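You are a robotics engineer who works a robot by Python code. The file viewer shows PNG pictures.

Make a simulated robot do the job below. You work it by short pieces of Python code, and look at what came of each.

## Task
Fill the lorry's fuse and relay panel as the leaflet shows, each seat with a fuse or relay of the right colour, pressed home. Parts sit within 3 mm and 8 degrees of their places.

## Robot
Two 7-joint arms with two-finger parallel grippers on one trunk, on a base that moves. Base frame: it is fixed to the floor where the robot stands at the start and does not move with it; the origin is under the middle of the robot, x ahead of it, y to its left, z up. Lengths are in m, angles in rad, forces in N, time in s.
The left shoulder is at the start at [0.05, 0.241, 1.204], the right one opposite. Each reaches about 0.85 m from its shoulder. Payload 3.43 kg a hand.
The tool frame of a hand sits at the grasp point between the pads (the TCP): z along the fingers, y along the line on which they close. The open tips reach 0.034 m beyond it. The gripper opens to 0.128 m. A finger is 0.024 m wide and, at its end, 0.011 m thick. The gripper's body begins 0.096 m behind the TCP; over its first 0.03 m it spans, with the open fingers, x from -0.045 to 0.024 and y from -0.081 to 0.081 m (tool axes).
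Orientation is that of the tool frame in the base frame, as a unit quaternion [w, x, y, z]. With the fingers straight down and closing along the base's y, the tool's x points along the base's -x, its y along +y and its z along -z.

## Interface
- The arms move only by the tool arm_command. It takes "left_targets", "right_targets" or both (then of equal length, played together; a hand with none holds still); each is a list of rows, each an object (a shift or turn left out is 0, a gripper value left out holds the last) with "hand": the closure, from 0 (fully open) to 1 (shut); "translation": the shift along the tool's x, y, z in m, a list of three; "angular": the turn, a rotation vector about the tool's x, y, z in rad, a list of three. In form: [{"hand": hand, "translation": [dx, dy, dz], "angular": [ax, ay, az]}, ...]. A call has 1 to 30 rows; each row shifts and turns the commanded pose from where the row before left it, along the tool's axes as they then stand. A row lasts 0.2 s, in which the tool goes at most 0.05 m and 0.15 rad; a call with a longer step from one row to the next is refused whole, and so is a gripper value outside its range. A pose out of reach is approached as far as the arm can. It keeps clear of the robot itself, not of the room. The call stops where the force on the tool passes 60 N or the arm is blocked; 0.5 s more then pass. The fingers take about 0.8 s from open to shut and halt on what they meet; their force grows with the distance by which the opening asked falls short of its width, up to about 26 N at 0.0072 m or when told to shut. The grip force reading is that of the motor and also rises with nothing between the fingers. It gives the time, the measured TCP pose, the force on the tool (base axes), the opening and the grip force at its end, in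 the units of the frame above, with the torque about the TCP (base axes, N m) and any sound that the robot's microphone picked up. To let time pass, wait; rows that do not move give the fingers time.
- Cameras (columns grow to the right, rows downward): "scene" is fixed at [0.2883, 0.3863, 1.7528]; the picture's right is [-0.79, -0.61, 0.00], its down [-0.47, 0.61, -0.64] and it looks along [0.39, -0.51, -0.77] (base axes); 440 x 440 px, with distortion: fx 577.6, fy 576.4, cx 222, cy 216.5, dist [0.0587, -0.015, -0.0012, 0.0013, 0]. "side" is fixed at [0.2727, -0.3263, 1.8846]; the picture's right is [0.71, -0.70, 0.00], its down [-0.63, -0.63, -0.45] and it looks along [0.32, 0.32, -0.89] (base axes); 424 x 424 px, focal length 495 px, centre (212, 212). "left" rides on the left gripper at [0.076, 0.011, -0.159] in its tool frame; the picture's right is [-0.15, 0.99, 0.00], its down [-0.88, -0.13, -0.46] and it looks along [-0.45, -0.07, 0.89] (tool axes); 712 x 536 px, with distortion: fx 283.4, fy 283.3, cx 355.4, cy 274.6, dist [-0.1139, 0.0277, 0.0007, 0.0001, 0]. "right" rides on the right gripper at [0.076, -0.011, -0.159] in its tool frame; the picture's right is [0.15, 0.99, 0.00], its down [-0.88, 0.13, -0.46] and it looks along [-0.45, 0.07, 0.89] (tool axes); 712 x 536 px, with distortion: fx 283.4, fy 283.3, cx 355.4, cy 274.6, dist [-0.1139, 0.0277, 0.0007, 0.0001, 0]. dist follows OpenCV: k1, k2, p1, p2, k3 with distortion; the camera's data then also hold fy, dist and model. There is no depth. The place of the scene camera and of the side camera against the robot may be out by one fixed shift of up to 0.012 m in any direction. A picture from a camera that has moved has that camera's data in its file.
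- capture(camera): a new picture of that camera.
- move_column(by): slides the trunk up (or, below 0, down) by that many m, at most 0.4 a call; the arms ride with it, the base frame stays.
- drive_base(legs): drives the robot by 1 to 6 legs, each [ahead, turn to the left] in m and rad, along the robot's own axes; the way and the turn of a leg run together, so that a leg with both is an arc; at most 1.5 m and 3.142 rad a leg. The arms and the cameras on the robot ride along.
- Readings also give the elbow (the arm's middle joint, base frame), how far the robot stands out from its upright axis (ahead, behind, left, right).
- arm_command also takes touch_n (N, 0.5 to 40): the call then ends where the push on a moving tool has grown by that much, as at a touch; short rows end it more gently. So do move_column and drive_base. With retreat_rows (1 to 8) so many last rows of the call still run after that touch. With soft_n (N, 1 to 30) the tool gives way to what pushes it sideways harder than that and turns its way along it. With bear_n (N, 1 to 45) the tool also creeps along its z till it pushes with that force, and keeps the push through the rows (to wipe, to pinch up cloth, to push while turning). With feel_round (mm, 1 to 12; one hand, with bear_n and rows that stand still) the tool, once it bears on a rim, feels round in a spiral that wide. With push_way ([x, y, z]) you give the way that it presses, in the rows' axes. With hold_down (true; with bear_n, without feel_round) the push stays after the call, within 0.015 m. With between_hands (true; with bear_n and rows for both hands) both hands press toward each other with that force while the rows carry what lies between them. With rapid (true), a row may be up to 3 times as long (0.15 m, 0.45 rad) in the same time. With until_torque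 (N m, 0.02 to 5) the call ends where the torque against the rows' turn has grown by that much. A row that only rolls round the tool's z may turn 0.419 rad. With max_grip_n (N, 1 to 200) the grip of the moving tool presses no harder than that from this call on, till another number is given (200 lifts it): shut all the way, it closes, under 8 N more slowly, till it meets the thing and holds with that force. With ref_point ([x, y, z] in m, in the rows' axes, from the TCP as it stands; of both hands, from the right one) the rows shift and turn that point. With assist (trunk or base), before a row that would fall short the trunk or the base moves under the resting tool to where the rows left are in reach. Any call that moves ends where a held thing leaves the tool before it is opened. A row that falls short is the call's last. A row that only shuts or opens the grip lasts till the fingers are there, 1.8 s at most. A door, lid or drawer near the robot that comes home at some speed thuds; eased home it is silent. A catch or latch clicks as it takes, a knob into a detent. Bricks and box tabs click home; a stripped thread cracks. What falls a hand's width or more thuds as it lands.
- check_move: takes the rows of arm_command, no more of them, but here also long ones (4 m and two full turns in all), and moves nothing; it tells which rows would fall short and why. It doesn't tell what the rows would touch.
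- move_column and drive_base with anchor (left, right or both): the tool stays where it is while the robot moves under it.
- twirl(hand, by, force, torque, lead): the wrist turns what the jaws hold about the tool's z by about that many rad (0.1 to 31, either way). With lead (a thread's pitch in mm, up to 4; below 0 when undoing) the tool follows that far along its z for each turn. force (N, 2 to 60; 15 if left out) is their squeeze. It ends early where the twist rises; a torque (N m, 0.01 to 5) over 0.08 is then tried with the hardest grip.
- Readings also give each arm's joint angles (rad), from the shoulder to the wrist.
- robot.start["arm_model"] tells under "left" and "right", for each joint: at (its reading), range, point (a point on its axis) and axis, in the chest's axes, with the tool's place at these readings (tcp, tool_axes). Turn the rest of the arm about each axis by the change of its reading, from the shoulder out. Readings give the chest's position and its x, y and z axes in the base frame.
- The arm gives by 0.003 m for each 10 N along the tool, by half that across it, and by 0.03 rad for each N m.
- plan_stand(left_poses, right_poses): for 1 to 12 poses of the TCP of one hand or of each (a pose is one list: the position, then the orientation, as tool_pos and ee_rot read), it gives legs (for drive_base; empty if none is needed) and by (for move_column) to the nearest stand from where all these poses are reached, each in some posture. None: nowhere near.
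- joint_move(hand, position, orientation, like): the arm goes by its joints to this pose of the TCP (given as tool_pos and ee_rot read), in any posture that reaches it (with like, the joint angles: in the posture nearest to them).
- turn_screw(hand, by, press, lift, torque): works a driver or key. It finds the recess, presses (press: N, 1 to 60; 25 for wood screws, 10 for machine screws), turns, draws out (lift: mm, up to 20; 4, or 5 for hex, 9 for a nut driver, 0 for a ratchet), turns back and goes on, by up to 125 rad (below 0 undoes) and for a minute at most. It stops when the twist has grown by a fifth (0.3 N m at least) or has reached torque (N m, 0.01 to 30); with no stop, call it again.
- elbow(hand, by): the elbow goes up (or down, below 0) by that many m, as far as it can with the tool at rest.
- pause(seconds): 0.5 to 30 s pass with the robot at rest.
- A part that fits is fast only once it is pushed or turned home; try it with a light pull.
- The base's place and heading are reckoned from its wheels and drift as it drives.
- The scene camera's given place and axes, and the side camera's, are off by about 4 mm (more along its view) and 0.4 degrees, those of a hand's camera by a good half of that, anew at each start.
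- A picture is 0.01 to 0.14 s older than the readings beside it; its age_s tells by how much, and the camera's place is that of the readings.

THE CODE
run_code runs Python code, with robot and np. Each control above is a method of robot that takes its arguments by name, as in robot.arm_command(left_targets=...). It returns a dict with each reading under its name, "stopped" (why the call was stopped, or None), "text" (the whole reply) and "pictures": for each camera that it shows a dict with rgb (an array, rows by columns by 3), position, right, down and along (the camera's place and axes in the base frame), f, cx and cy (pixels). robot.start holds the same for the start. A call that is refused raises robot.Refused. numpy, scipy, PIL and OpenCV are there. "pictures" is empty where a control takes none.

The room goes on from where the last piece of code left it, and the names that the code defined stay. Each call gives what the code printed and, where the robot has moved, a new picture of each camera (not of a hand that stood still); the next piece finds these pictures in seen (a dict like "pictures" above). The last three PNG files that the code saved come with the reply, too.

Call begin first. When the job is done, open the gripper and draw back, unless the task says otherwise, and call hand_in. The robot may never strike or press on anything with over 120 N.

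Request:
begin()

```text
The code runs in /workdir/runs/start0.
clock: 0.0
left_tool_pos: [0.303, 0.0378, 1.2719]
left_ee_rot: [0.0, 0.0, 1.0, 0.0]
left_wrist_force: [0.6, 0.6, -0.3]
left_ft_torque: [-0.01, 0.01, 0.01]
left_opening: 0.128
left_gripper_force: 0.1
left_joint angles: [2.183, 0.29, -1.244, 1.649, -0.894, 1.953, -1.545]
left_elbow: [0.2937, 0.3119, 1.3844]
right_tool_pos: [0.3191, -0.1941, 1.2163]
right_ee_rot: [0.0, 0.0, 1.0, 0.0]
right_wrist_force: [1.2, -0.7, 0.1]
right_ft_torque: [0.01, 0.0, 0.01]
right_opening: 0.1279
right_gripper_force: 0.1
right_joint angles: [2.044, 0.806, -1.241, 1.979, -0.948, 2.011, -1.768]
right_elbow: [0.2488, -0.4523, 1.3154]
trunk travel left (down, up): [-0.375, 0.026]
robot x, y, heading: [-0.0011, 0.0028, 0.001]
stands out: [0.364, 0.28, 0.375, 0.518]
chest position: [-0.0001, 0.0001, 1.2041]
chest axes: [[1.0, 0.0, 0.0], [0.0, 1.0, 0.0], [0.0, 0.0, 1.0]]
at 0 s; pictures: scene, right, left, side
```

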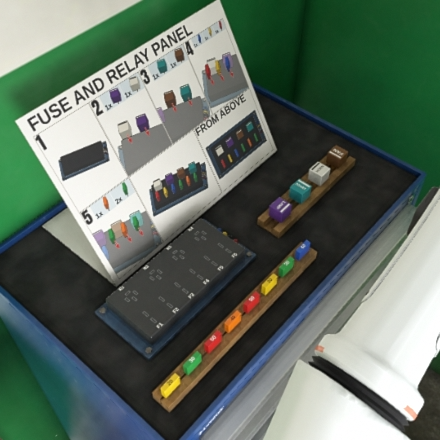

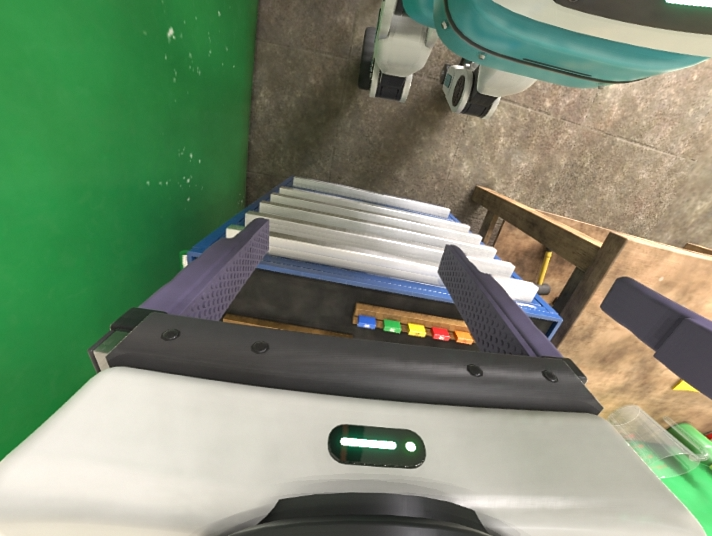

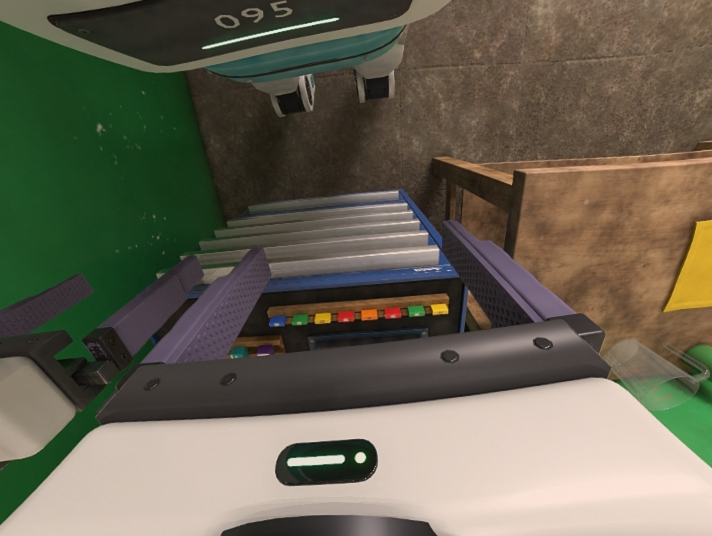

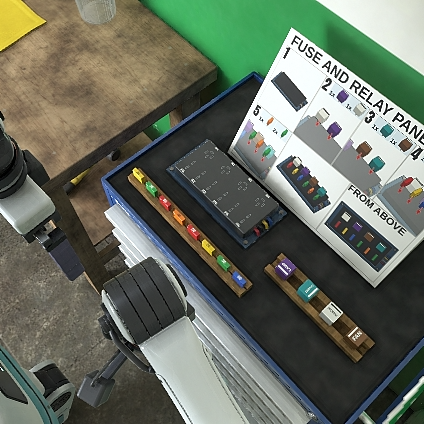

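```python
from PIL import Image
import cv2, os
print(os.getcwd())
print(robot.start.keys())
for k,p in robot.start['pictures'].items():
    print(k,{a:(b if a!='rgb' else b.shape) for a,b in p.items()})
def save(img,name,box=None,s=1):
    im=Image.fromarray(np.asarray(img).astype(np.uint8))
    if box: im=im.crop(box)
    if s!=1: im=im.resize((int(im.width*s),int(im.height*s)),Image.LANCZOS)
    im.save(name)
P=robot.start['pictures']
save(P['scene']['rgb'],'a.png',s=3)
save(P['side']['rgb'],'b.png',box=(90,20,424,400),s=3.5)
print(robot.start['arm_model'])
```

```text
/workdir/runs/start0
dict_keys(['stopped', 'text', 'clock', 'left_tool_pos', 'left_ee_rot', 'left_wrist_force', 'left_ft_torque', 'left_opening', 'left_gripper_force', 'left_joint angles', 'left_elbow', 'right_tool_pos', 'right_ee_rot', 'right_wrist_force', 'right_ft_torque', 'right_opening', 'right_gripper_force', 'right_joint angles', 'right_elbow', 'trunk travel left (down, up)', 'robot x, y, heading', 'stands out', 'chest position', 'chest axes', 'pictures', 'arm_model'])
scene {'position': array([0.2883, 0.3863, 1.7528]), 'right': array([-0.7924, -0.61  ,  0.    ]), 'down': array([-0.4676,  0.6074, -0.6422]), 'along': array([ 0.3918, -0.5089, -0.7665]), 'f': 577.6, 'cx': 222.0, 'cy': 216.5, 'fy': 576.4, 'dist': array([ 0.0587, -0.015 , -0.0012,  0.0013,  0.    ]), 'model': 'radial', 'age_s': 0.029, 'rgb': (440, 440, 3)}
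right {'position': array([ 0.2423, -0.2051,  1.375 ]), 'right': array([-1.460e-01,  9.893e-01, -6.000e-04]), 'down': array([0.8803, 0.1302, 0.4562]), 'along': array([ 0.4514,  0.0661, -0.8899]), 'f': 283.4, 'cx': 355.4, 'cy': 274.6, 'fy': 283.3, 'dist': array([-1.139e-01,  2.770e-02,  7.000e-04,  1.000e-04,  0.000e+00]), 'model': 'radial', 'age_s': 0.018, 'rgb': (536, 712, 3)}
left {'position': array([0.2251, 0.0492, 1.4289]), 'right': array([ 1.453e-01,  9.894e-01, -8.000e-04]), 'down': array([ 0.881 , -0.1291,  0.4551]), 'along': array([ 0.4502, -0.0668, -0.8904]), 'f': 283.4, 'cx': 355.4, 'cy': 274.6, 'fy': 283.3, 'dist': array([-1.139e-01,  2.770e-02,  7.000e-04,  1.000e-04,  0.000e+00]), 'model': 'radial', 'age_s': 0.029, 'rgb': (536, 712, 3)}
side {'position': array([ 0.2727, -0.3263,  1.8846]), 'right': array([ 0.7107, -0.7035,  0.    ]), 'down': array([-0.6269, -0.6332, -0.454 ]), 'along': array([ 0.3194,  0.3226, -0.891 ]), 'f': 495.2, 'cx': 212.0, 'cy': 212.0, 'age_s': 0.033, 'rgb': (424, 424, 3)}
{'left': {'at': [2.18288, 0.29042, -1.24512, 1.64934, -0.89326, 1.95267, -1.54531], 'range': [[-1.15192, 2.96706], [-0.40143, 2.56563], [-2.56563, 2.56563], [0.03491, 2.51327], [-2.86234, 2.86234], [-2.00713, 2.00713], [-3.00197, 3.00197]], 'point': [[0.05, 0.1768, 0.0], [0.05, 0.2412, 0.0], [0.1229, 0.2678, 0.0512], [0.2939, 0.3118, 0.179], [0.3073, 0.227, 0.2265], [0.3026, 0.0378, 0.3026], [0.3026, 0.0378, 0.2476]], 'axis': [[0.0, -1.0, 0.0], [-0.5745, 0.0, 0.8185], [-0.7842, -0.2864, -0.5505], [0.6193, -0.3066, -0.7228], [0.0233, 0.9274, -0.3733], [0.9997, -0.0252, -0.0001], [0.0001, 0.0008, 1.0]], 'slides': [False, False, False, False, False, False, False], 'tcp': [0.3025, 0.0377, 0.0666], 'tool_axes': [[-1.0, -0.0002, 0.0001], [-0.0002, 1.0, -0.0008], [-0.0001, -0.0008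, -1.0]]}, 'right': {'at': [2.04448, 0.80634, -1.24075, 1.97885, -0.94824, 2.00992, -1.76837], 'range': [[-1.15192, 2.96706], [-0.40143, 2.56563], [-2.56563, 2.56563], [0.03491, 2.51327], [-2.86234, 2.86234], [-2.00713, 2.00713], [-3.00197, 3.00197]], 'point': [[0.05, -0.1767, 0.0], [0.05, -0.2411, 0.0], [0.1073, -0.3083, 0.0294], [0.2501, -0.4518, 0.1099], [0.2821, -0.3747, 0.1613], [0.3184, -0.1936, 0.248], [0.3184, -0.1936, 0.193]], 'axis': [[0.0, -1.0, 0.0], [0.4562, 0.0, -0.8899], [0.6159, -0.7218, 0.3157], [-0.6397, -0.2243, 0.7351], [0.1776, 0.8874, 0.4254], [-0.9805, 0.1963, -0.0001], [0.0001, 0.0002, -1.0]], 'slides': [False, False, False, False, False, False, False], 'tcp': [0.3184, -0.1936, 0.012], 'tool_axes': [[-1.0, 0.0, -0.0001], [0.0, 1.0, 0.0002], [0.0001, 0.0002, -1.0]]}}
at 0 s; pictures: a.png, b.png
```

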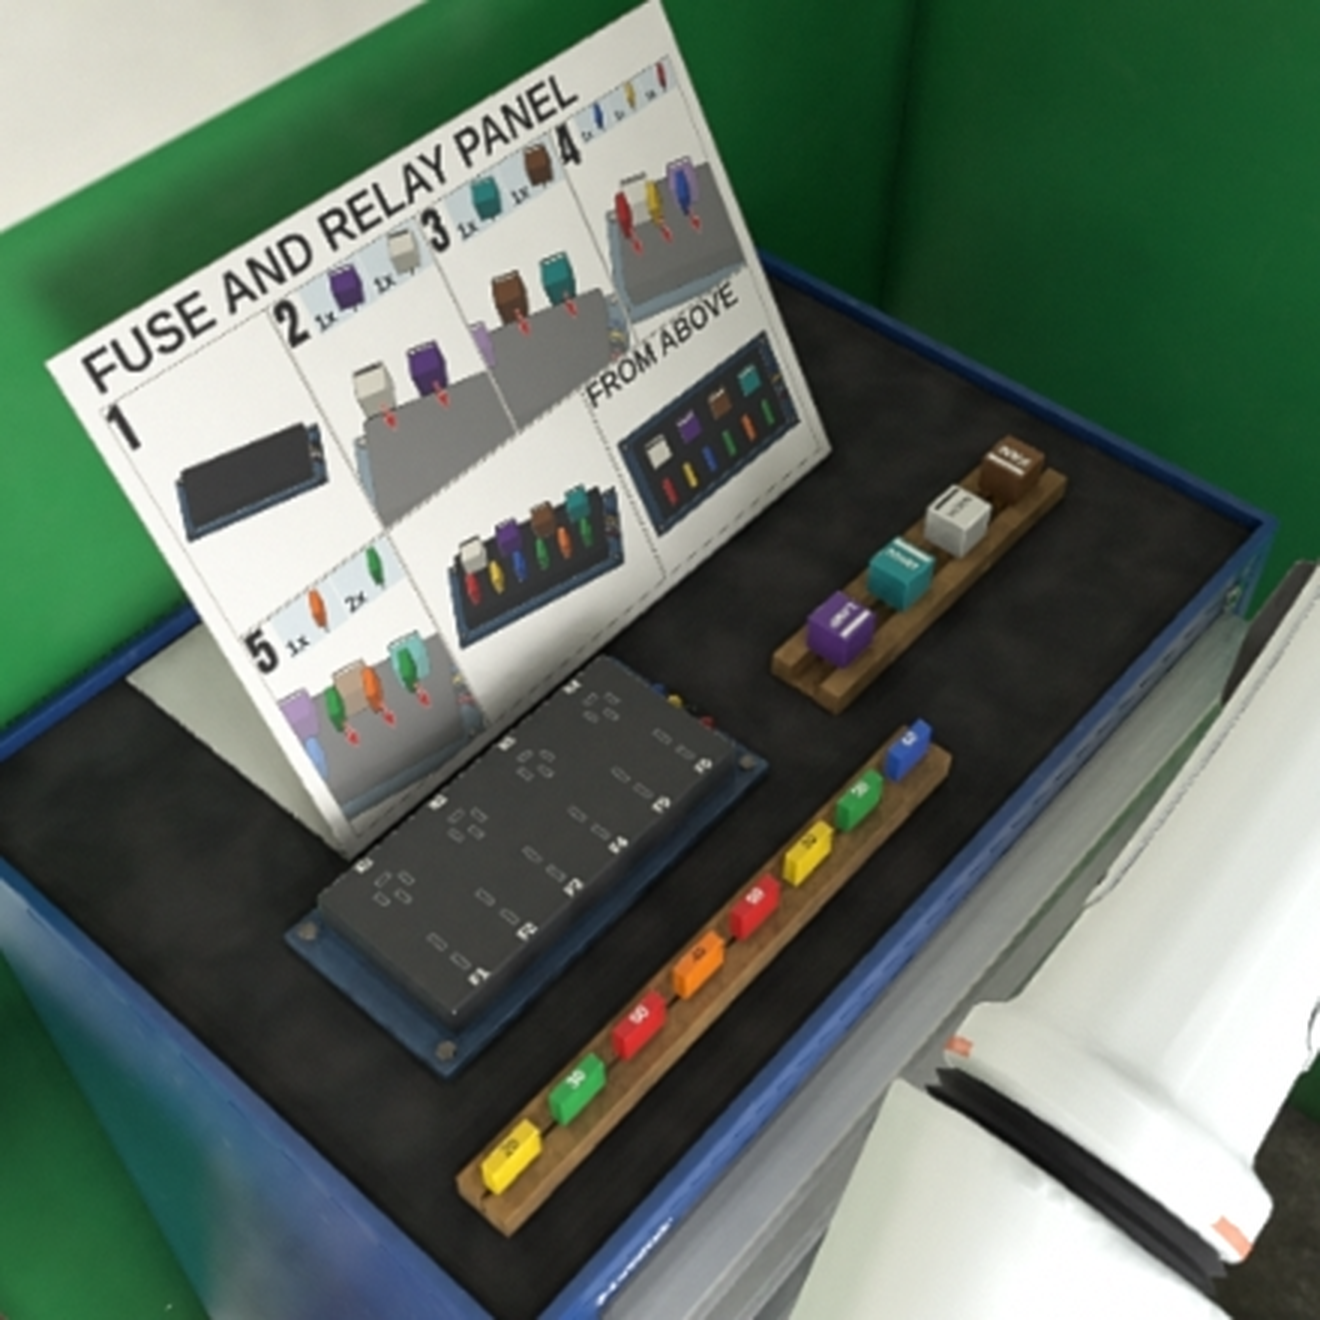

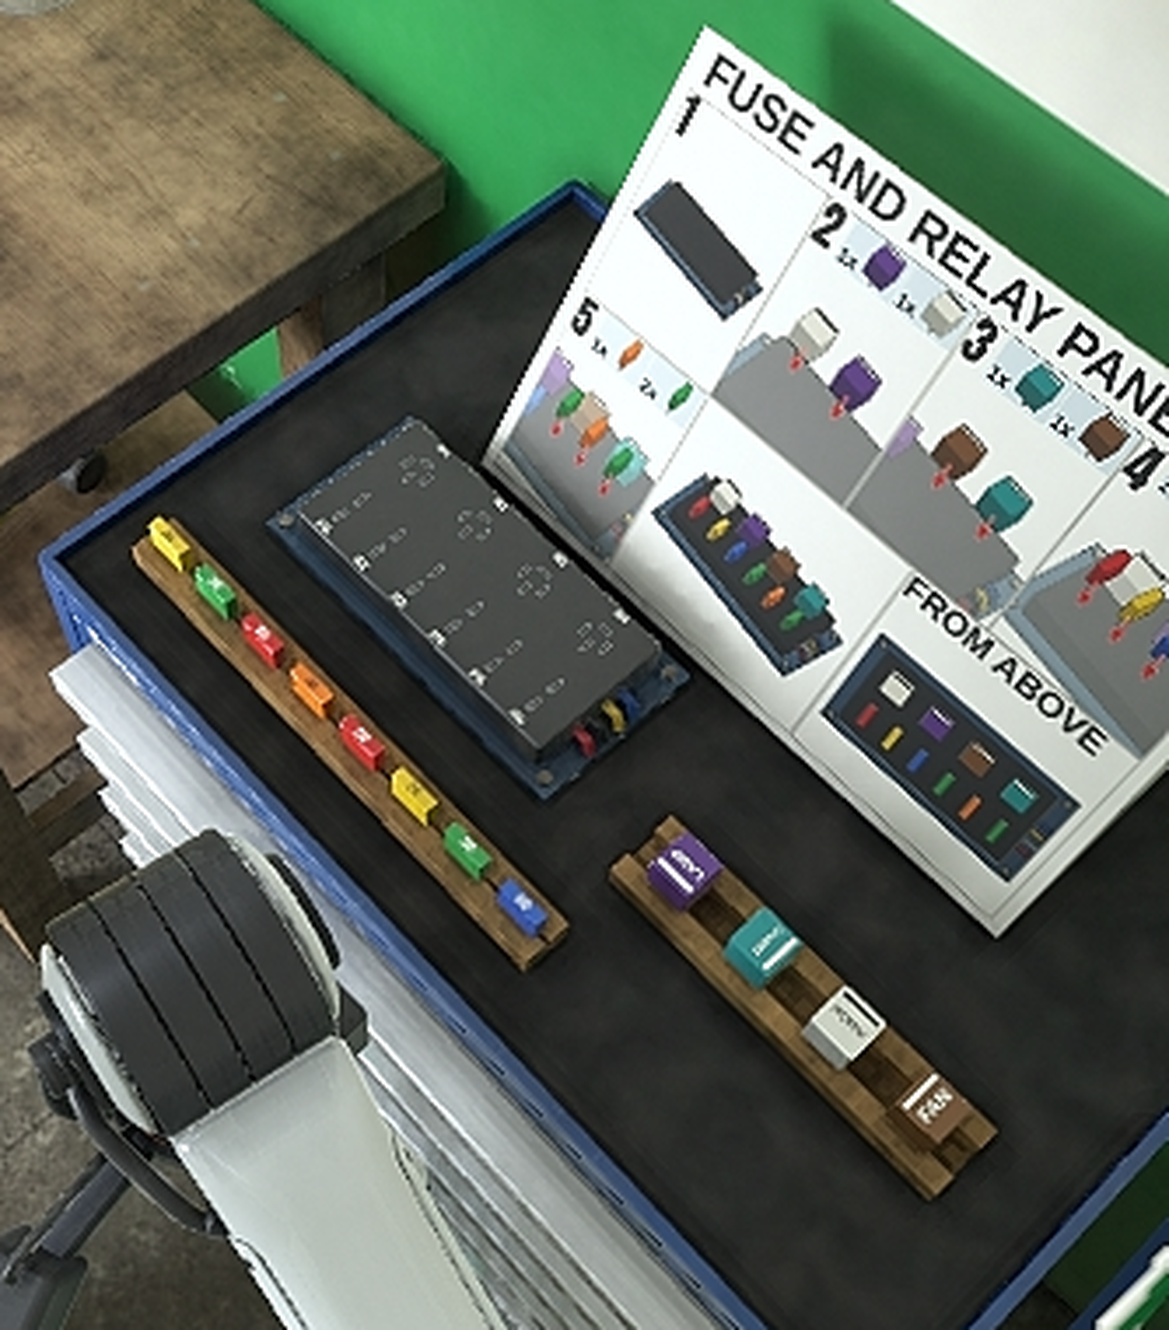

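```python
from scipy.spatial.transform import Rotation as Rot
from scipy.optimize import least_squares
def Kd(p):
    K=np.array([[p['f'],0,p['cx']],[0,p.get('fy',p['f']),p['cy']],[0,0,1.]])
    return K,np.array(p.get('dist',np.zeros(5)),float)
def Rc(p):
    M=np.array([p['right'],p['down'],p['along']],float)
    U,_,Vt=np.linalg.svd(M); return U@Vt
def ray(p,uv):
    K,d=Kd(p)
    x=cv2.undistortPointsIter(np.array([[uv]],float),K,d,None,None,(3,100,1e-10))[0,0]
    v=Rc(p).T@np.array([x[0],x[1],1]); return np.array(p['position'],float),v/np.linalg.norm(v)
def proj(p,X):
    K,d=Kd(p); X=np.asarray(X,float); sh=X.shape[:-1]
    Y=(X.reshape(-1,3)-p['position'])@Rc(p).T
    x=Y[:,0]/Y[:,2]; y=Y[:,1]/Y[:,2]; r2=x*x+y*y
    k=1+d[0]*r2+d[1]*r2*r2+d[4]*r2**3
    xd=x*k+2*d[2]*x*y+d[3]*(r2+2*x*x); yd=y*k+d[2]*(r2+2*y*y)+2*d[3]*x*y
    return np.stack([K[0,0]*xd+K[0,2],K[1,1]*yd+K[1,2]],-1).reshape(sh+(2,))
def tri(obs):
    A=np.zeros((3,3));b=np.zeros(3);rs=[]
    for p,uv in obs:
        o,v=ray(p,uv);M=np.eye(3)-np.outer(v,v);A+=M;b+=M@o;rs.append((o,M))
    X=np.linalg.solve(A,b); return X,[float(np.linalg.norm(M@(X-o))) for o,M in rs]
def onz(p,uv,z):
    o,v=ray(p,uv); return o+v*(z-o[2])/v[2]
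np.set_printoptions(precision=4,suppress=True,linewidth=150)
a=lambda u,v:(P['scene'],((u+.5)/3-.5,(v+.5)/3-.5))
b=lambda u,v:(P['side'],((u+.5)/3.5-.5+90,(v+.5)/3.5-.5+20))
pts={'leafTL':(a(48,362),b(706,26)),'leafBL':(a(345,855),b(482,465)),'leafBR':(a(831,452),b(997,936)),
'screwFL':(a(446,1050),b(287,521)),'screwFR':(a(747,762),b(544,778)),
'F1':(a(449,950),b(347,509)),'F6':(a(673,744),b(544,692)),'R1':(a(393,888),b(420,470)),'R4':(a(601,706),b(596,638)),
'y1':(a(511,1147),b(167,535)),'blue':(a(908,740),b(522,901)),'purple':(a(842,615),b(684,866)),'brown':(a(1014,455),b(931,1103)),
'cartFL':(a(520,1340),b(42,560))}
for k,v in pts.items(): print(k,*tri(v))
```

```text
leafTL [0.8768 0.0774 1.2331] [0.0011277685231483674, 0.0011277685231480552]
leafBL [0.7321 0.0862 0.9716] [0.00405266884329691, 0.004052668843296766]
leafBR [ 0.7066 -0.3304  0.9724] [0.0008945004030345671, 0.00089450040303481]
screwFL [0.6128 0.1391 0.9763] [0.0021357816661895035, 0.00213578166618943]
screwFR [ 0.5991 -0.0916  0.977 ] [0.0012428414701141808, 0.0012428414701143788]
F1 [0.6356 0.1068 1.0026] [0.00328045558855082, 0.003280455588550924]
F6 [ 0.6282 -0.0615  1.0023] [0.0007895206508026262, 0.0007895206508028291]
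R1 [0.6854 0.0965 1.0003] [0.0013968069371089907, 0.0013968069371088736]
R4 [ 0.6754 -0.0583  1.0017] [0.0011200335490350437, 0.001120033549034853]
y1 [0.5444 0.1663 1.0068] [0.0022315037403842957, 0.002231503740384105]
blue [ 0.5286 -0.1398  1.0043] [0.0007686165178675172, 0.0007686165178674658]
purple [ 0.6037 -0.1883  1.0098] [0.0014731914556420608, 0.001473191455641998]
brown [ 0.5943 -0.3597  1.0118] [0.000280461687377999, 0.0002804616873780713]
cartFL [0.4902 0.2219 0.9795] [0.005160736430448997, 0.005160736430448988]
at 0 s; pictures: none, as the robot has not moved
```

```python
def Rdown(yaw,tilt=0.):
    # tool straight down, turned by yaw about base z
    return Rot.from_euler('z',yaw)*Rot.from_euler('y',-tilt)*Rot.from_quat([0,1,0,0])
def q(R):
    x=R.as_quat(); return [float(x[3]),float(x[0]),float(x[1]),float(x[2])]
def pose(p,yaw): return [float(v) for v in p]+q(Rdown(yaw))
h=np.pi/2
rp=[pose((0.604,-0.188,1.03),h),pose((0.594,-0.36,1.03),h),pose((0.685,0.097,1.04),0),pose((0.675,-0.058,1.04),0),pose((0.682,0.045,1.04),-h),pose((0.685,0.097,1.10),0)]
lp=[pose((0.544,0.166,1.03),-h),pose((0.529,-0.14,1.03),-h),pose((0.636,0.107,1.04),0),pose((0.628,-0.06,1.04),0)]
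print(robot.plan_stand(right_poses=rp)['text'])
print(robot.plan_stand(left_poses=lp)['text'])
print(robot.plan_stand(right_poses=lp)['text'])
print(robot.plan_stand(left_poses=lp,right_poses=rp)['text'])
save(P['left']['rgb'],'a.png',box=(150,0,500,380),s=3)
save(P['right']['rgb'],'b.png',box=(170,0,600,380),s=3)
print(tri([(P['left'],(401,190)),(P['right'],(449,209))]))
print(tri([(P['left'],(248,207)),(P['right'],(294,178))]))
print(tri([(P['left'],(375,100)),(P['right'],(480,118))]))
for z in (0.97,):
    print(onz(P['right'],(185,258),z),onz(P['right'],(562,318),z),onz(P['left'],(466,275),z))
```

```text
legs: [[0.0, 1.107], [0.1677, 0.0], [0.0, -0.583]]
by: 0.0
legs: [[0.0, -0.785], [0.1061, 0.0], [0.0, 0.524]]
by: 0.0
legs: [[0.0, 1.107], [0.1677, 0.0], [0.0, -0.845]]
by: 0.0
legs: None
by: None
(array([0.4555, 0.1981, 0.2828]), [0.0004117974202594199, 0.00041179742025934245])
(array([ 0.4136, -0.3951,  0.3672]), [0.0006712711088994983, 0.0006712711088995494])
(array([0.1471, 0.1143, 0.5542]), [0.0013865143333738653, 0.001386514333373862])
[ 0.4581 -0.4533  0.97  ] [0.4811 0.219  0.97  ] [0.4875 0.2172 0.97  ]
at 0 s; pictures: scene, side, a.png, b.png
```

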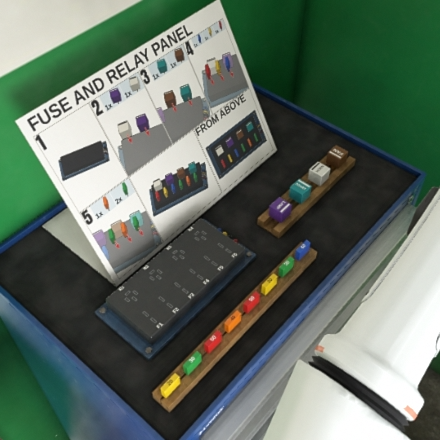

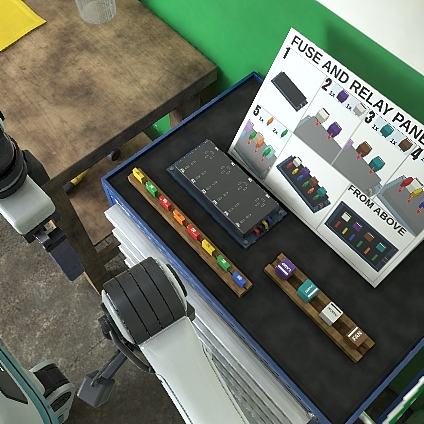

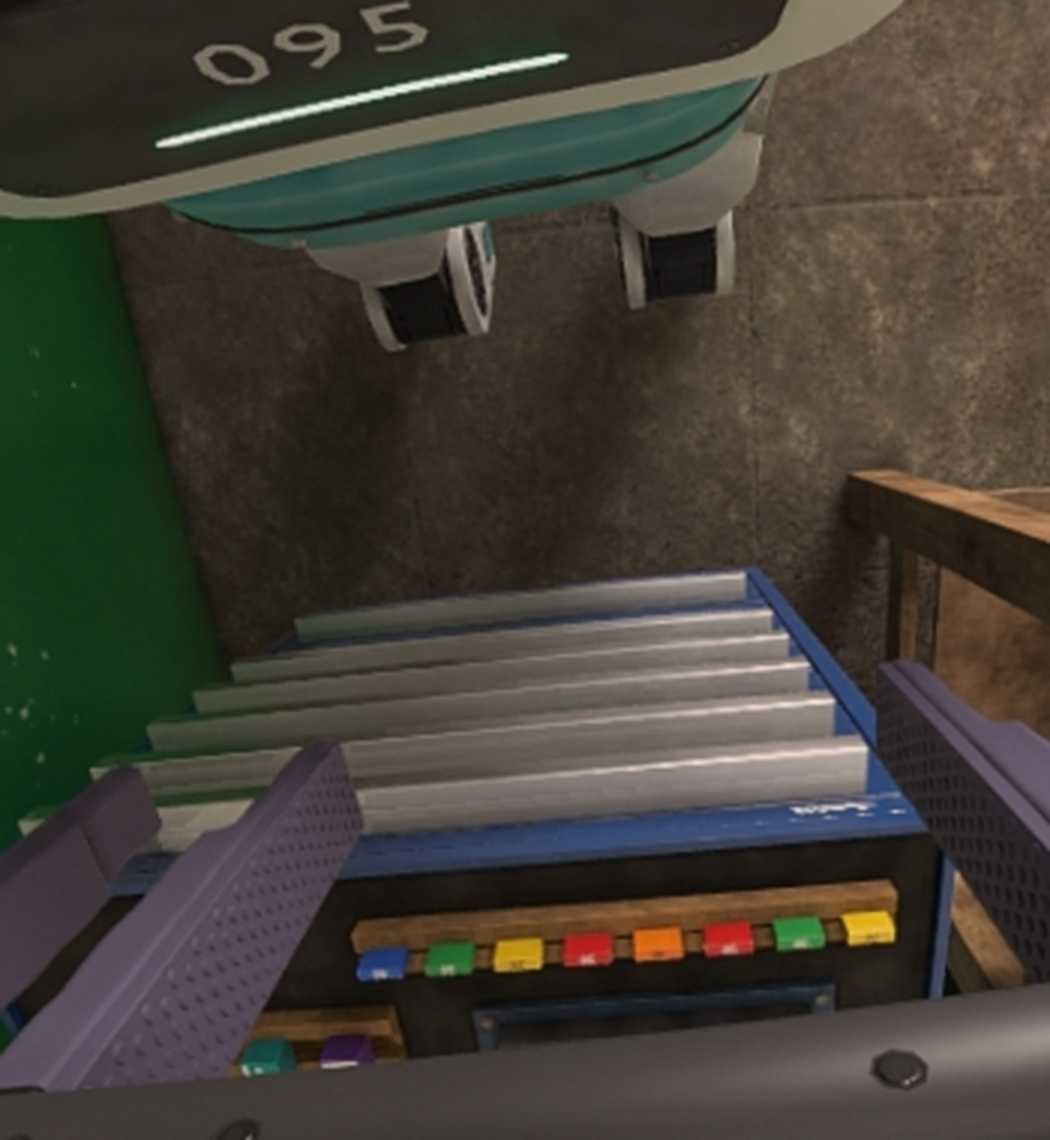

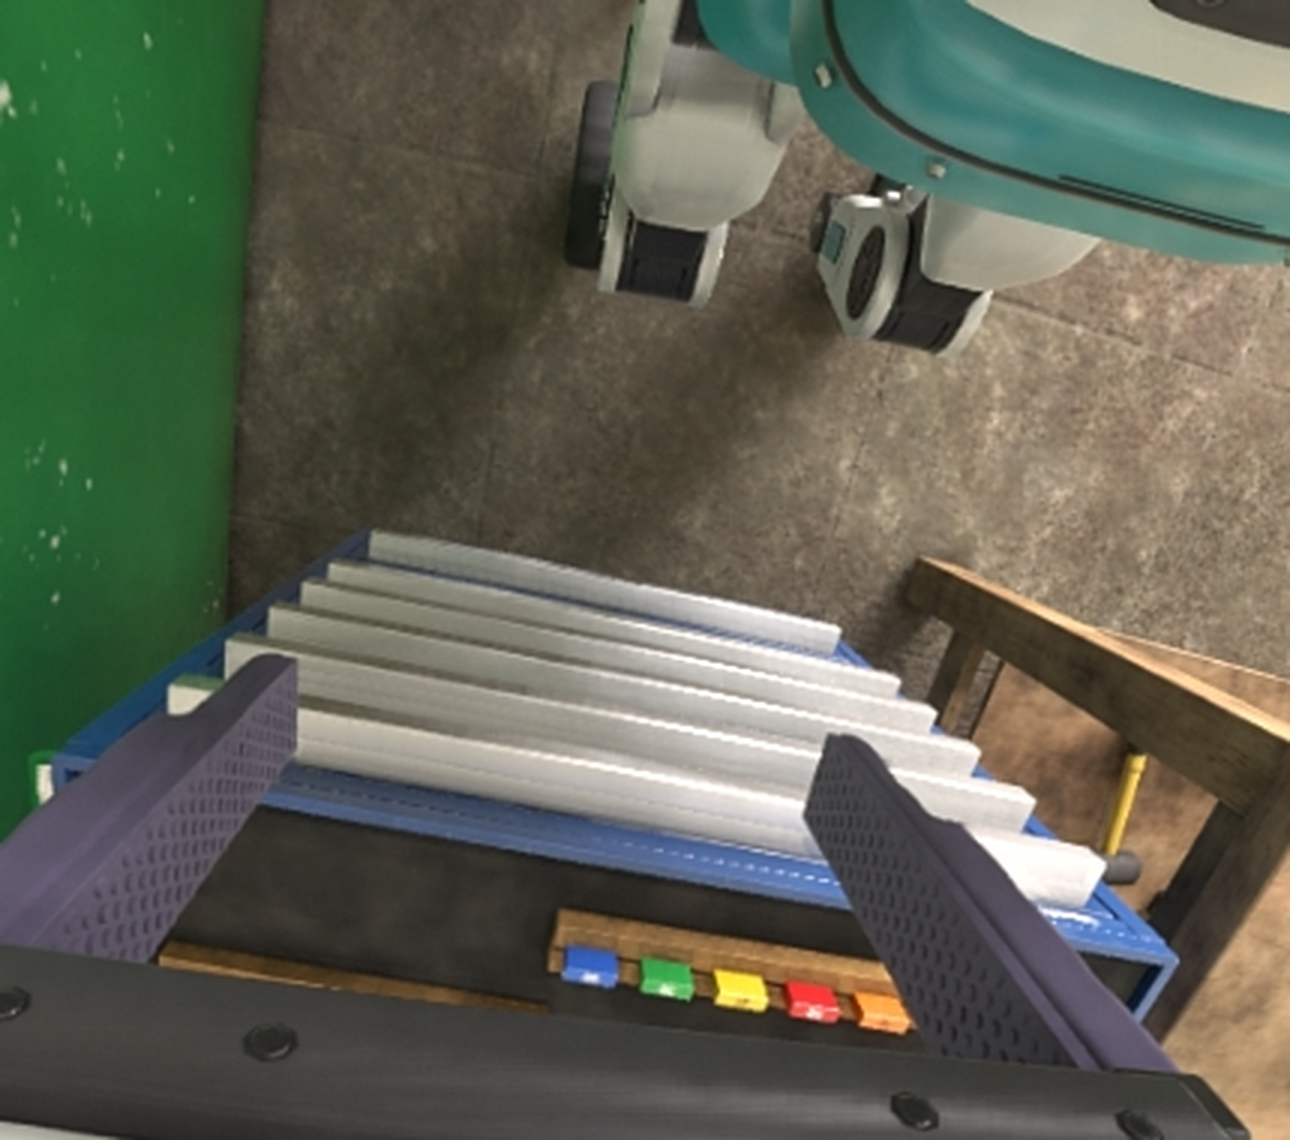

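```python
for z in (0.0,0.08,0.15):
    print(z,onz(P['left'],(375,100),z),onz(P['left'],(292,114),z),onz(P['right'],(480,118),z),onz(P['right'],(390,100),z))
print(tri([(P['left'],(292,114)),(P['right'],(390,100))]))
print(tri([(P['left'],(378,100)),(P['right'],(472,116))]))
for z in (0.3,0.5,0.7,0.9,1.1):
    print(z,onz(P['left'],(300,82),z),onz(P['right'],(560,86),z),onz(P['left'],(200,70),z))
print(tri([(P['left'],(250,81)),(P['right'],(482,57))]))
```

```text
0.0 [0.0954 0.1553 0.    ] [ 0.0949 -0.2238  0.    ] [0.0851 0.33   0.    ] [ 0.0848 -0.0792  0.    ]
0.08 [0.1026 0.1494 0.08  ] [ 0.1022 -0.2085  0.08  ] [0.0942 0.2989 0.08  ] [ 0.094  -0.0865  0.08  ]
0.15 [0.109  0.1442 0.15  ] [ 0.1086 -0.1951  0.15  ] [0.1022 0.2716 0.15  ] [ 0.102  -0.0929  0.15  ]
(array([ 0.1424, -0.1261,  0.511 ]), [0.0009231749626879077, 0.0009231749626878735])
(array([0.136 , 0.1314, 0.4437]), [0.0008786306463970738, 0.0008786306463970574])
0.3 [ 0.0259 -0.1165  0.3   ] [-0.0337  0.4613  0.3   ] [-0.0768 -0.4554  0.3   ]
0.5 [ 0.0612 -0.0871  0.5   ] [0.0177 0.3373 0.5   ] [-0.0234 -0.366   0.5   ]
0.7 [ 0.0965 -0.0578  0.7   ] [0.069  0.2134 0.7   ] [ 0.0301 -0.2766  0.7   ]
0.9 [ 0.1318 -0.0284  0.9   ] [0.1204 0.0894 0.9   ] [ 0.0836 -0.1872  0.9   ]
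1.1 [0.1671 0.0009 1.1   ] [ 0.1717 -0.0346  1.1   ] [ 0.1371 -0.0978  1.1   ]
(array([ 0.1378, -0.0776,  1.0054]), [0.0004255036881757478, 0.000425503688175771])
at 0 s; pictures: none, as the robot has not moved
```

```python
for uv in [(258,10),(249,130),(246,200)]: print('R',onz(P['right'],uv,0))
for uv in [(186,75),(205,160),(224,220)]: print('L',onz(P['left'],uv,0))
print('table',tri([(P['left'],(515,171)),(P['right'],(612,233))]))
```

```text
R [-0.1679 -0.6557  0.    ]
R [ 0.288  -0.6815  0.    ]
R [ 0.6105 -0.695   0.    ]
L [-0.1515 -0.6596  0.    ]
L [ 0.2164 -0.6951  0.    ]
L [ 0.525  -0.6993  0.    ]
table (array([0.3335, 0.3635, 0.8406]), [0.00010472381336489903, 0.0001047238133647405])
at 0 s; pictures: none, as the robot has not moved
```

```python
r=robot.drive_base(legs=[[0.14,0.0],[0.0,0.2]])
print(r['text'])
S=r
print(robot.plan_stand(right_poses=rp+lp)['text'])
```

```text
clock: 2.4
left_tool_pos: [0.4329, 0.0953, 1.2706]
left_ee_rot: [0.0, -0.098, 0.995, -0.001]
left_wrist_force: [-0.2, 0.7, -0.2]
left_ft_torque: [0.01, 0.01, 0.0]
left_opening: 0.128
left_gripper_force: 0.0
left_joint angles: [2.183, 0.291, -1.244, 1.649, -0.892, 1.953, -1.545]
left_elbow: [0.372, 0.362, 1.3832]
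right_tool_pos: [0.4944, -0.128, 1.215]
right_ee_rot: [0.0, -0.097, 0.995, -0.001]
right_wrist_force: [0.4, -0.1, 0.4]
right_ft_torque: [-0.02, 0.01, 0.03]
right_opening: 0.1279
right_gripper_force: 0.0
right_joint angles: [2.044, 0.806, -1.241, 1.979, -0.949, 2.009, -1.768]
right_elbow: [0.4776, -0.3925, 1.3128]
trunk travel left (down, up): [-0.375, 0.026]
robot x, y, heading: [0.1483, -0.001, 0.196]
stands out: [0.364, 0.28, 0.375, 0.518]
chest position: [0.1435, 0.0015, 1.2042]
chest axes: [[0.9812, 0.1931, -0.0001], [-0.1931, 0.9812, -0.0002], [0.0, 0.0002, 1.0]]
legs: [[0.0, -1.571], [-0.075, 0.0], [0.0, 1.833]]
by: 0.0
at 2 s; pictures: scene, right, left, side
```

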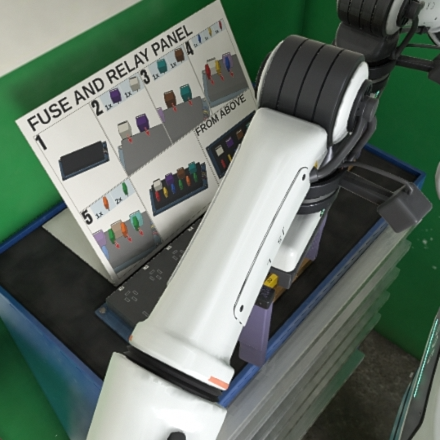

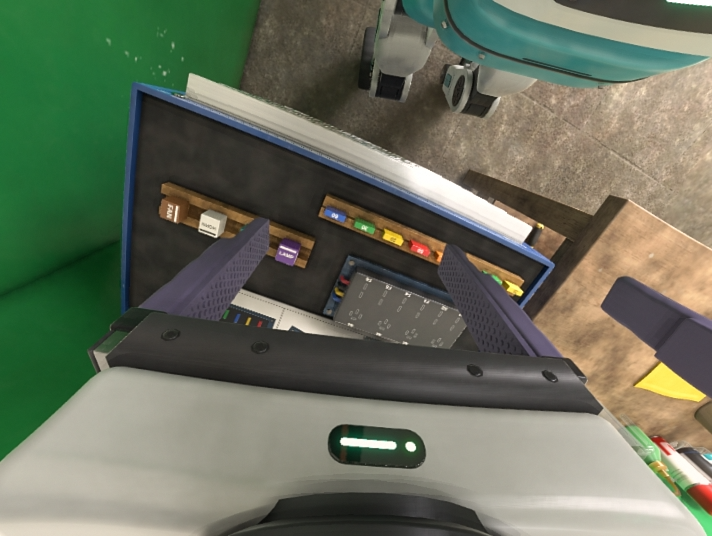

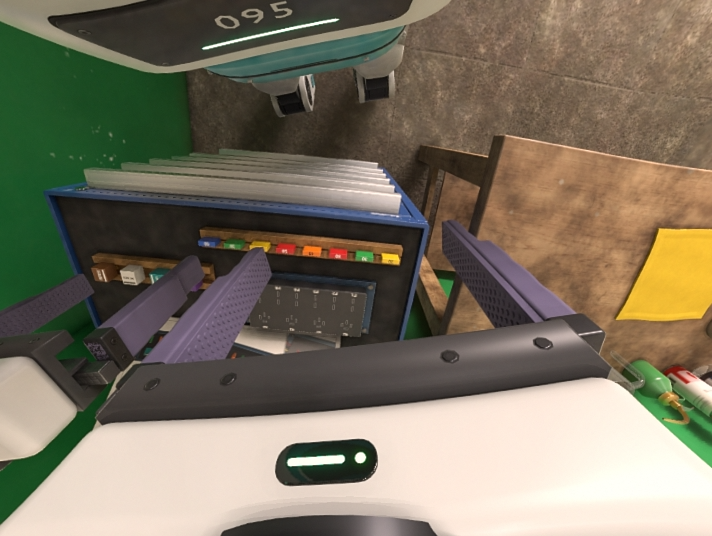

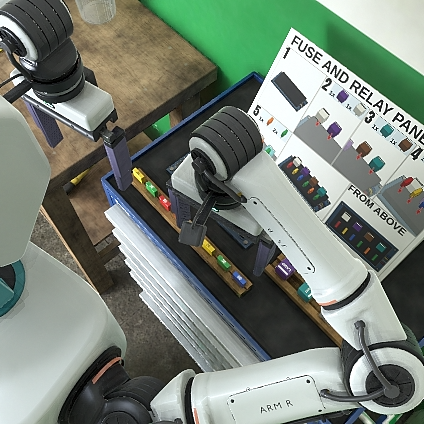

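```python
print(S['right_ee_rot'],S['right_tool_pos'])
def RofQ(w): return Rot.from_quat([w[1],w[2],w[3],w[0]])
def cur(hand): return np.array(S[hand+'_tool_pos'],float),RofQ(S[hand+'_ee_rot'])
def mkrows(p0,R0,p1,R1,step=0.035,ang=0.12,g=None,nmin=1):
    p1=np.asarray(p1,float); rv=(R0.inv()*R1).as_rotvec()
    n=max(nmin,int(np.ceil(np.linalg.norm(p1-p0)/step)),int(np.ceil(np.linalg.norm(rv)/ang)))
    rows=[]
    for i in range(n):
        Ri=R0*Rot.from_rotvec(rv*i/n)
        row={'translation':[float(v) for v in Ri.inv().apply((p1-p0)/n)],'angular':[float(v) for v in rv/n]}
        if g is not None: row['hand']=float(g)
        rows.append(row)
    return rows
def cmd(hand,rows,**kw):
    global S
    r=robot.arm_command(**{hand+'_targets':rows},**kw); S=r
    if r['stopped']: print('STOPPED:',r['stopped'])
    return r
def clo(op): return float(np.clip(1-op/0.128,0,1))
def goto(hand,p,R,op=None,step=0.035,ang=0.12,**kw):
    p0,R0=cur(hand)
    rows=mkrows(p0,R0,p,R,step,ang,None if op is None else clo(op))
    for i in range(0,len(rows),30):
        r=cmd(hand,rows[i:i+30],**kw)
        if r['stopped']: break
    return r
def chk(hand,p,R):
    p0,R0=cur(hand)
    print(robot.check_move(**{hand+'_targets':mkrows(p0,R0,p,R,0.05,0.15)})['text'])
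def st(hand):
    p,R=cur(hand); e=(R*Rot.from_quat([0,1,0,0]).inv()).as_euler('ZYX')
    print(hand,'p',p,'ypr',e,'F',S[hand+'_wrist_force'],'T',S[hand+'_ft_torque'],'op',S[hand+'_opening'],'g',S[hand+'_gripper_force'],'j',S[hand+'_joint angles'],'t',S['clock'])
chk('left',(0.42,0.33,1.25),Rdown(0))
r=goto('left',(0.42,0.33,1.25),Rdown(0)); st('left')
chk('right',(0.65,-0.13,1.17),Rdown(-0.055,0.7))
print(Rdown(-0.055,0.7).as_matrix())
```

```text
[0.0, -0.097, 0.995, -0.001] [0.4944, -0.128, 1.215]
every row is in reach
left p [0.4215 0.33   1.2513] ypr [ 0.002 -0.     0.004] F [0.4, -0.1, 0.7] T [0.02, -0.02, -0.01] op 0.128 g 0.0 j [2.487, 0.956, -1.747, 1.833, -0.892, 1.981, -2.363] t 4.9
every row is in reach
[[-0.7637  0.055   0.6432]
 [ 0.042   0.9985 -0.0354]
 [-0.6442  0.     -0.7648]]
at 5 s; pictures: scene, left, side
```

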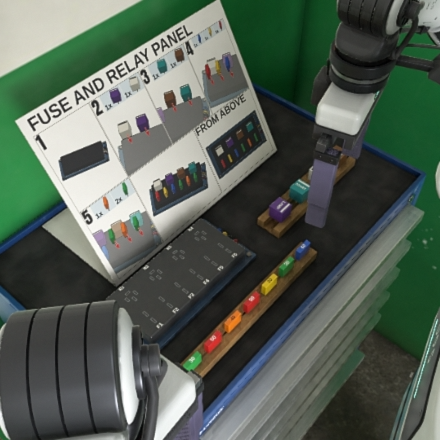

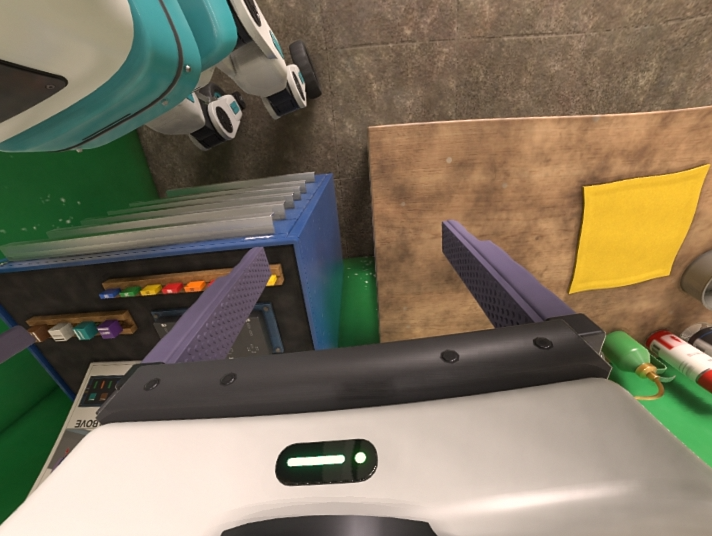

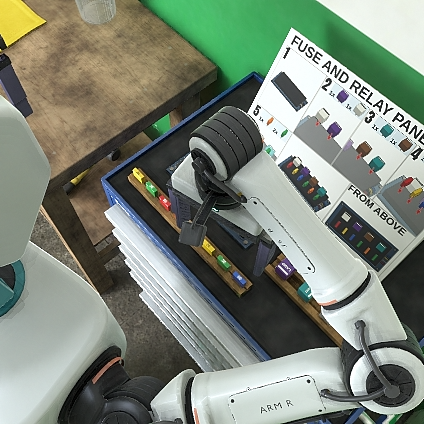

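```python
r=goto('right',(0.68,-0.22,1.13),Rdown(-0.055,0.6)); st('right')
print(r['pictures'].keys())
c=robot.capture(camera='right'); print(c.keys()); im=c['pictures']['right']
save(im['rgb'][::-1,::-1],'a.png',box=(150,180,560,450),s=3.5)
```

```text
right p [ 0.6791 -0.2223  1.1288] ypr [-0.0604 -0.5946  0.006 ] F [0.4, 0.4, 0.4] T [-0.05, -0.03, 0.01] op 0.1279 g 0.1 j [1.977, 1.182, -1.602, 2.129, -1.81, 1.555, -1.965] t 6.8
dict_keys([])
dict_keys(['stopped', 'text', 'taken', 'pictures'])
at 7 s; pictures: scene, right, side, a.png
```

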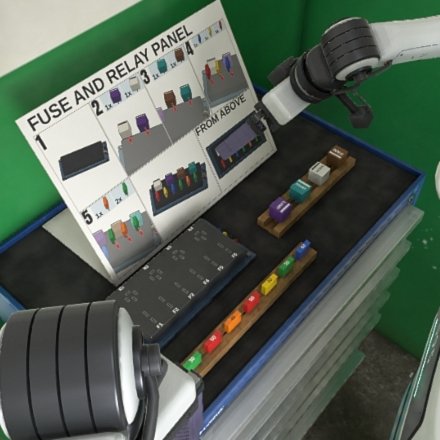

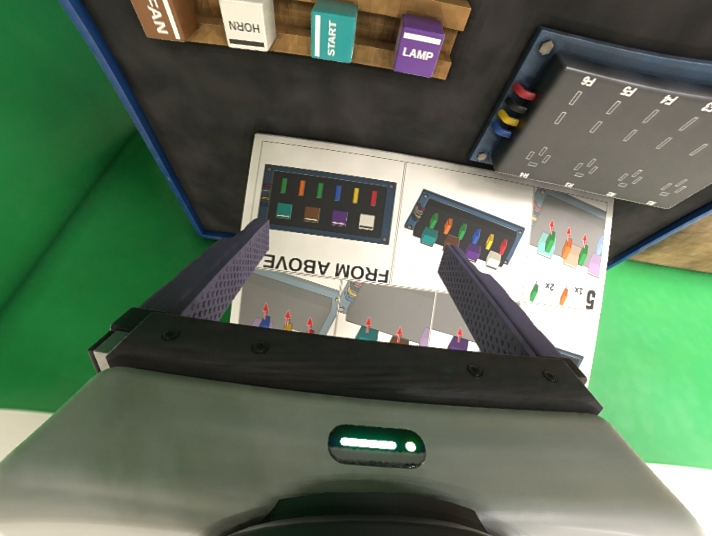

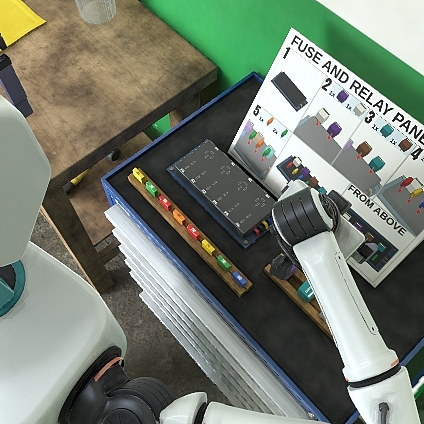

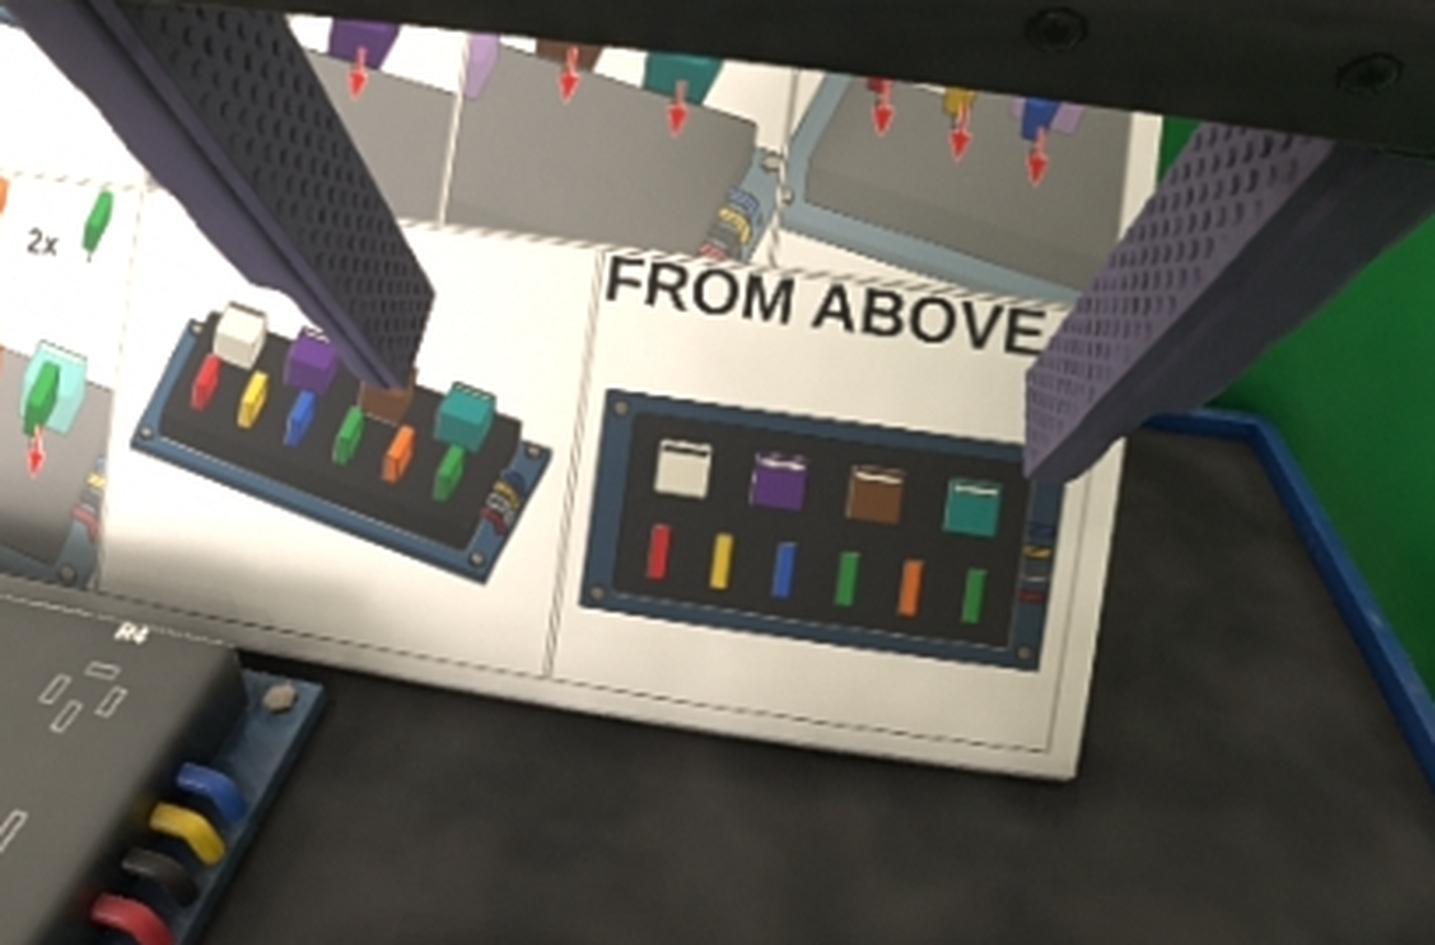

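```python
V={}
def snap(name,hand='right'):
    global S
    S=robot.pause(seconds=0.5)
    p=robot.capture(camera=hand)['pictures'][hand]
    p=dict(p); p['tp'],p['tR']=cur(hand); p['hand']=hand; p['op']=S[hand+'_opening']; p['j']=S[hand+'_joint angles']; V[name]=p
    return p
Y0=-0.055
goto('right',(0.63,-0.12,1.14),Rdown(Y0))
goto('right',(0.67,-0.02,1.09),Rdown(Y0)); p=snap('p0'); st('right')
print(p['tR'].inv().apply(p['position']-p['tp']), (Rc(p)@p['tR'].as_matrix()))
save(p['rgb'],'a.png',box=(150,80,620,350),s=3)
chk('right',(0.66,0.02,1.09),Rdown(Y0+h))
chk('right',(0.66,0.02,1.09),Rdown(Y0-h))
```

```text
right p [ 0.6693 -0.0205  1.0912] ypr [-0.048  0.002 -0.   ] F [-0.3, -0.2, -0.4] T [-0.06, -0.02, 0.01] op 0.1279 g 0.0 j [1.845, 0.443, -1.59, 1.403, -1.34, 1.709, -1.925] t 10.2
[ 0.0758 -0.0123 -0.1602] [[ 0.1446  0.9895  0.0001]
 [-0.8807  0.1288 -0.4558]
 [-0.451   0.0658  0.8901]]
right hand would fall short: row 9, 10, 11 (row 9: joint 7 at its end (1 is at the shoulder); short by 0.004 m and 0.14 rad; another posture of the arm reaches the last pose; with assist the robot looks for a place from which the rows are in reach)
every row is in reach
at 10 s; pictures: scene, right, side, a.png
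```

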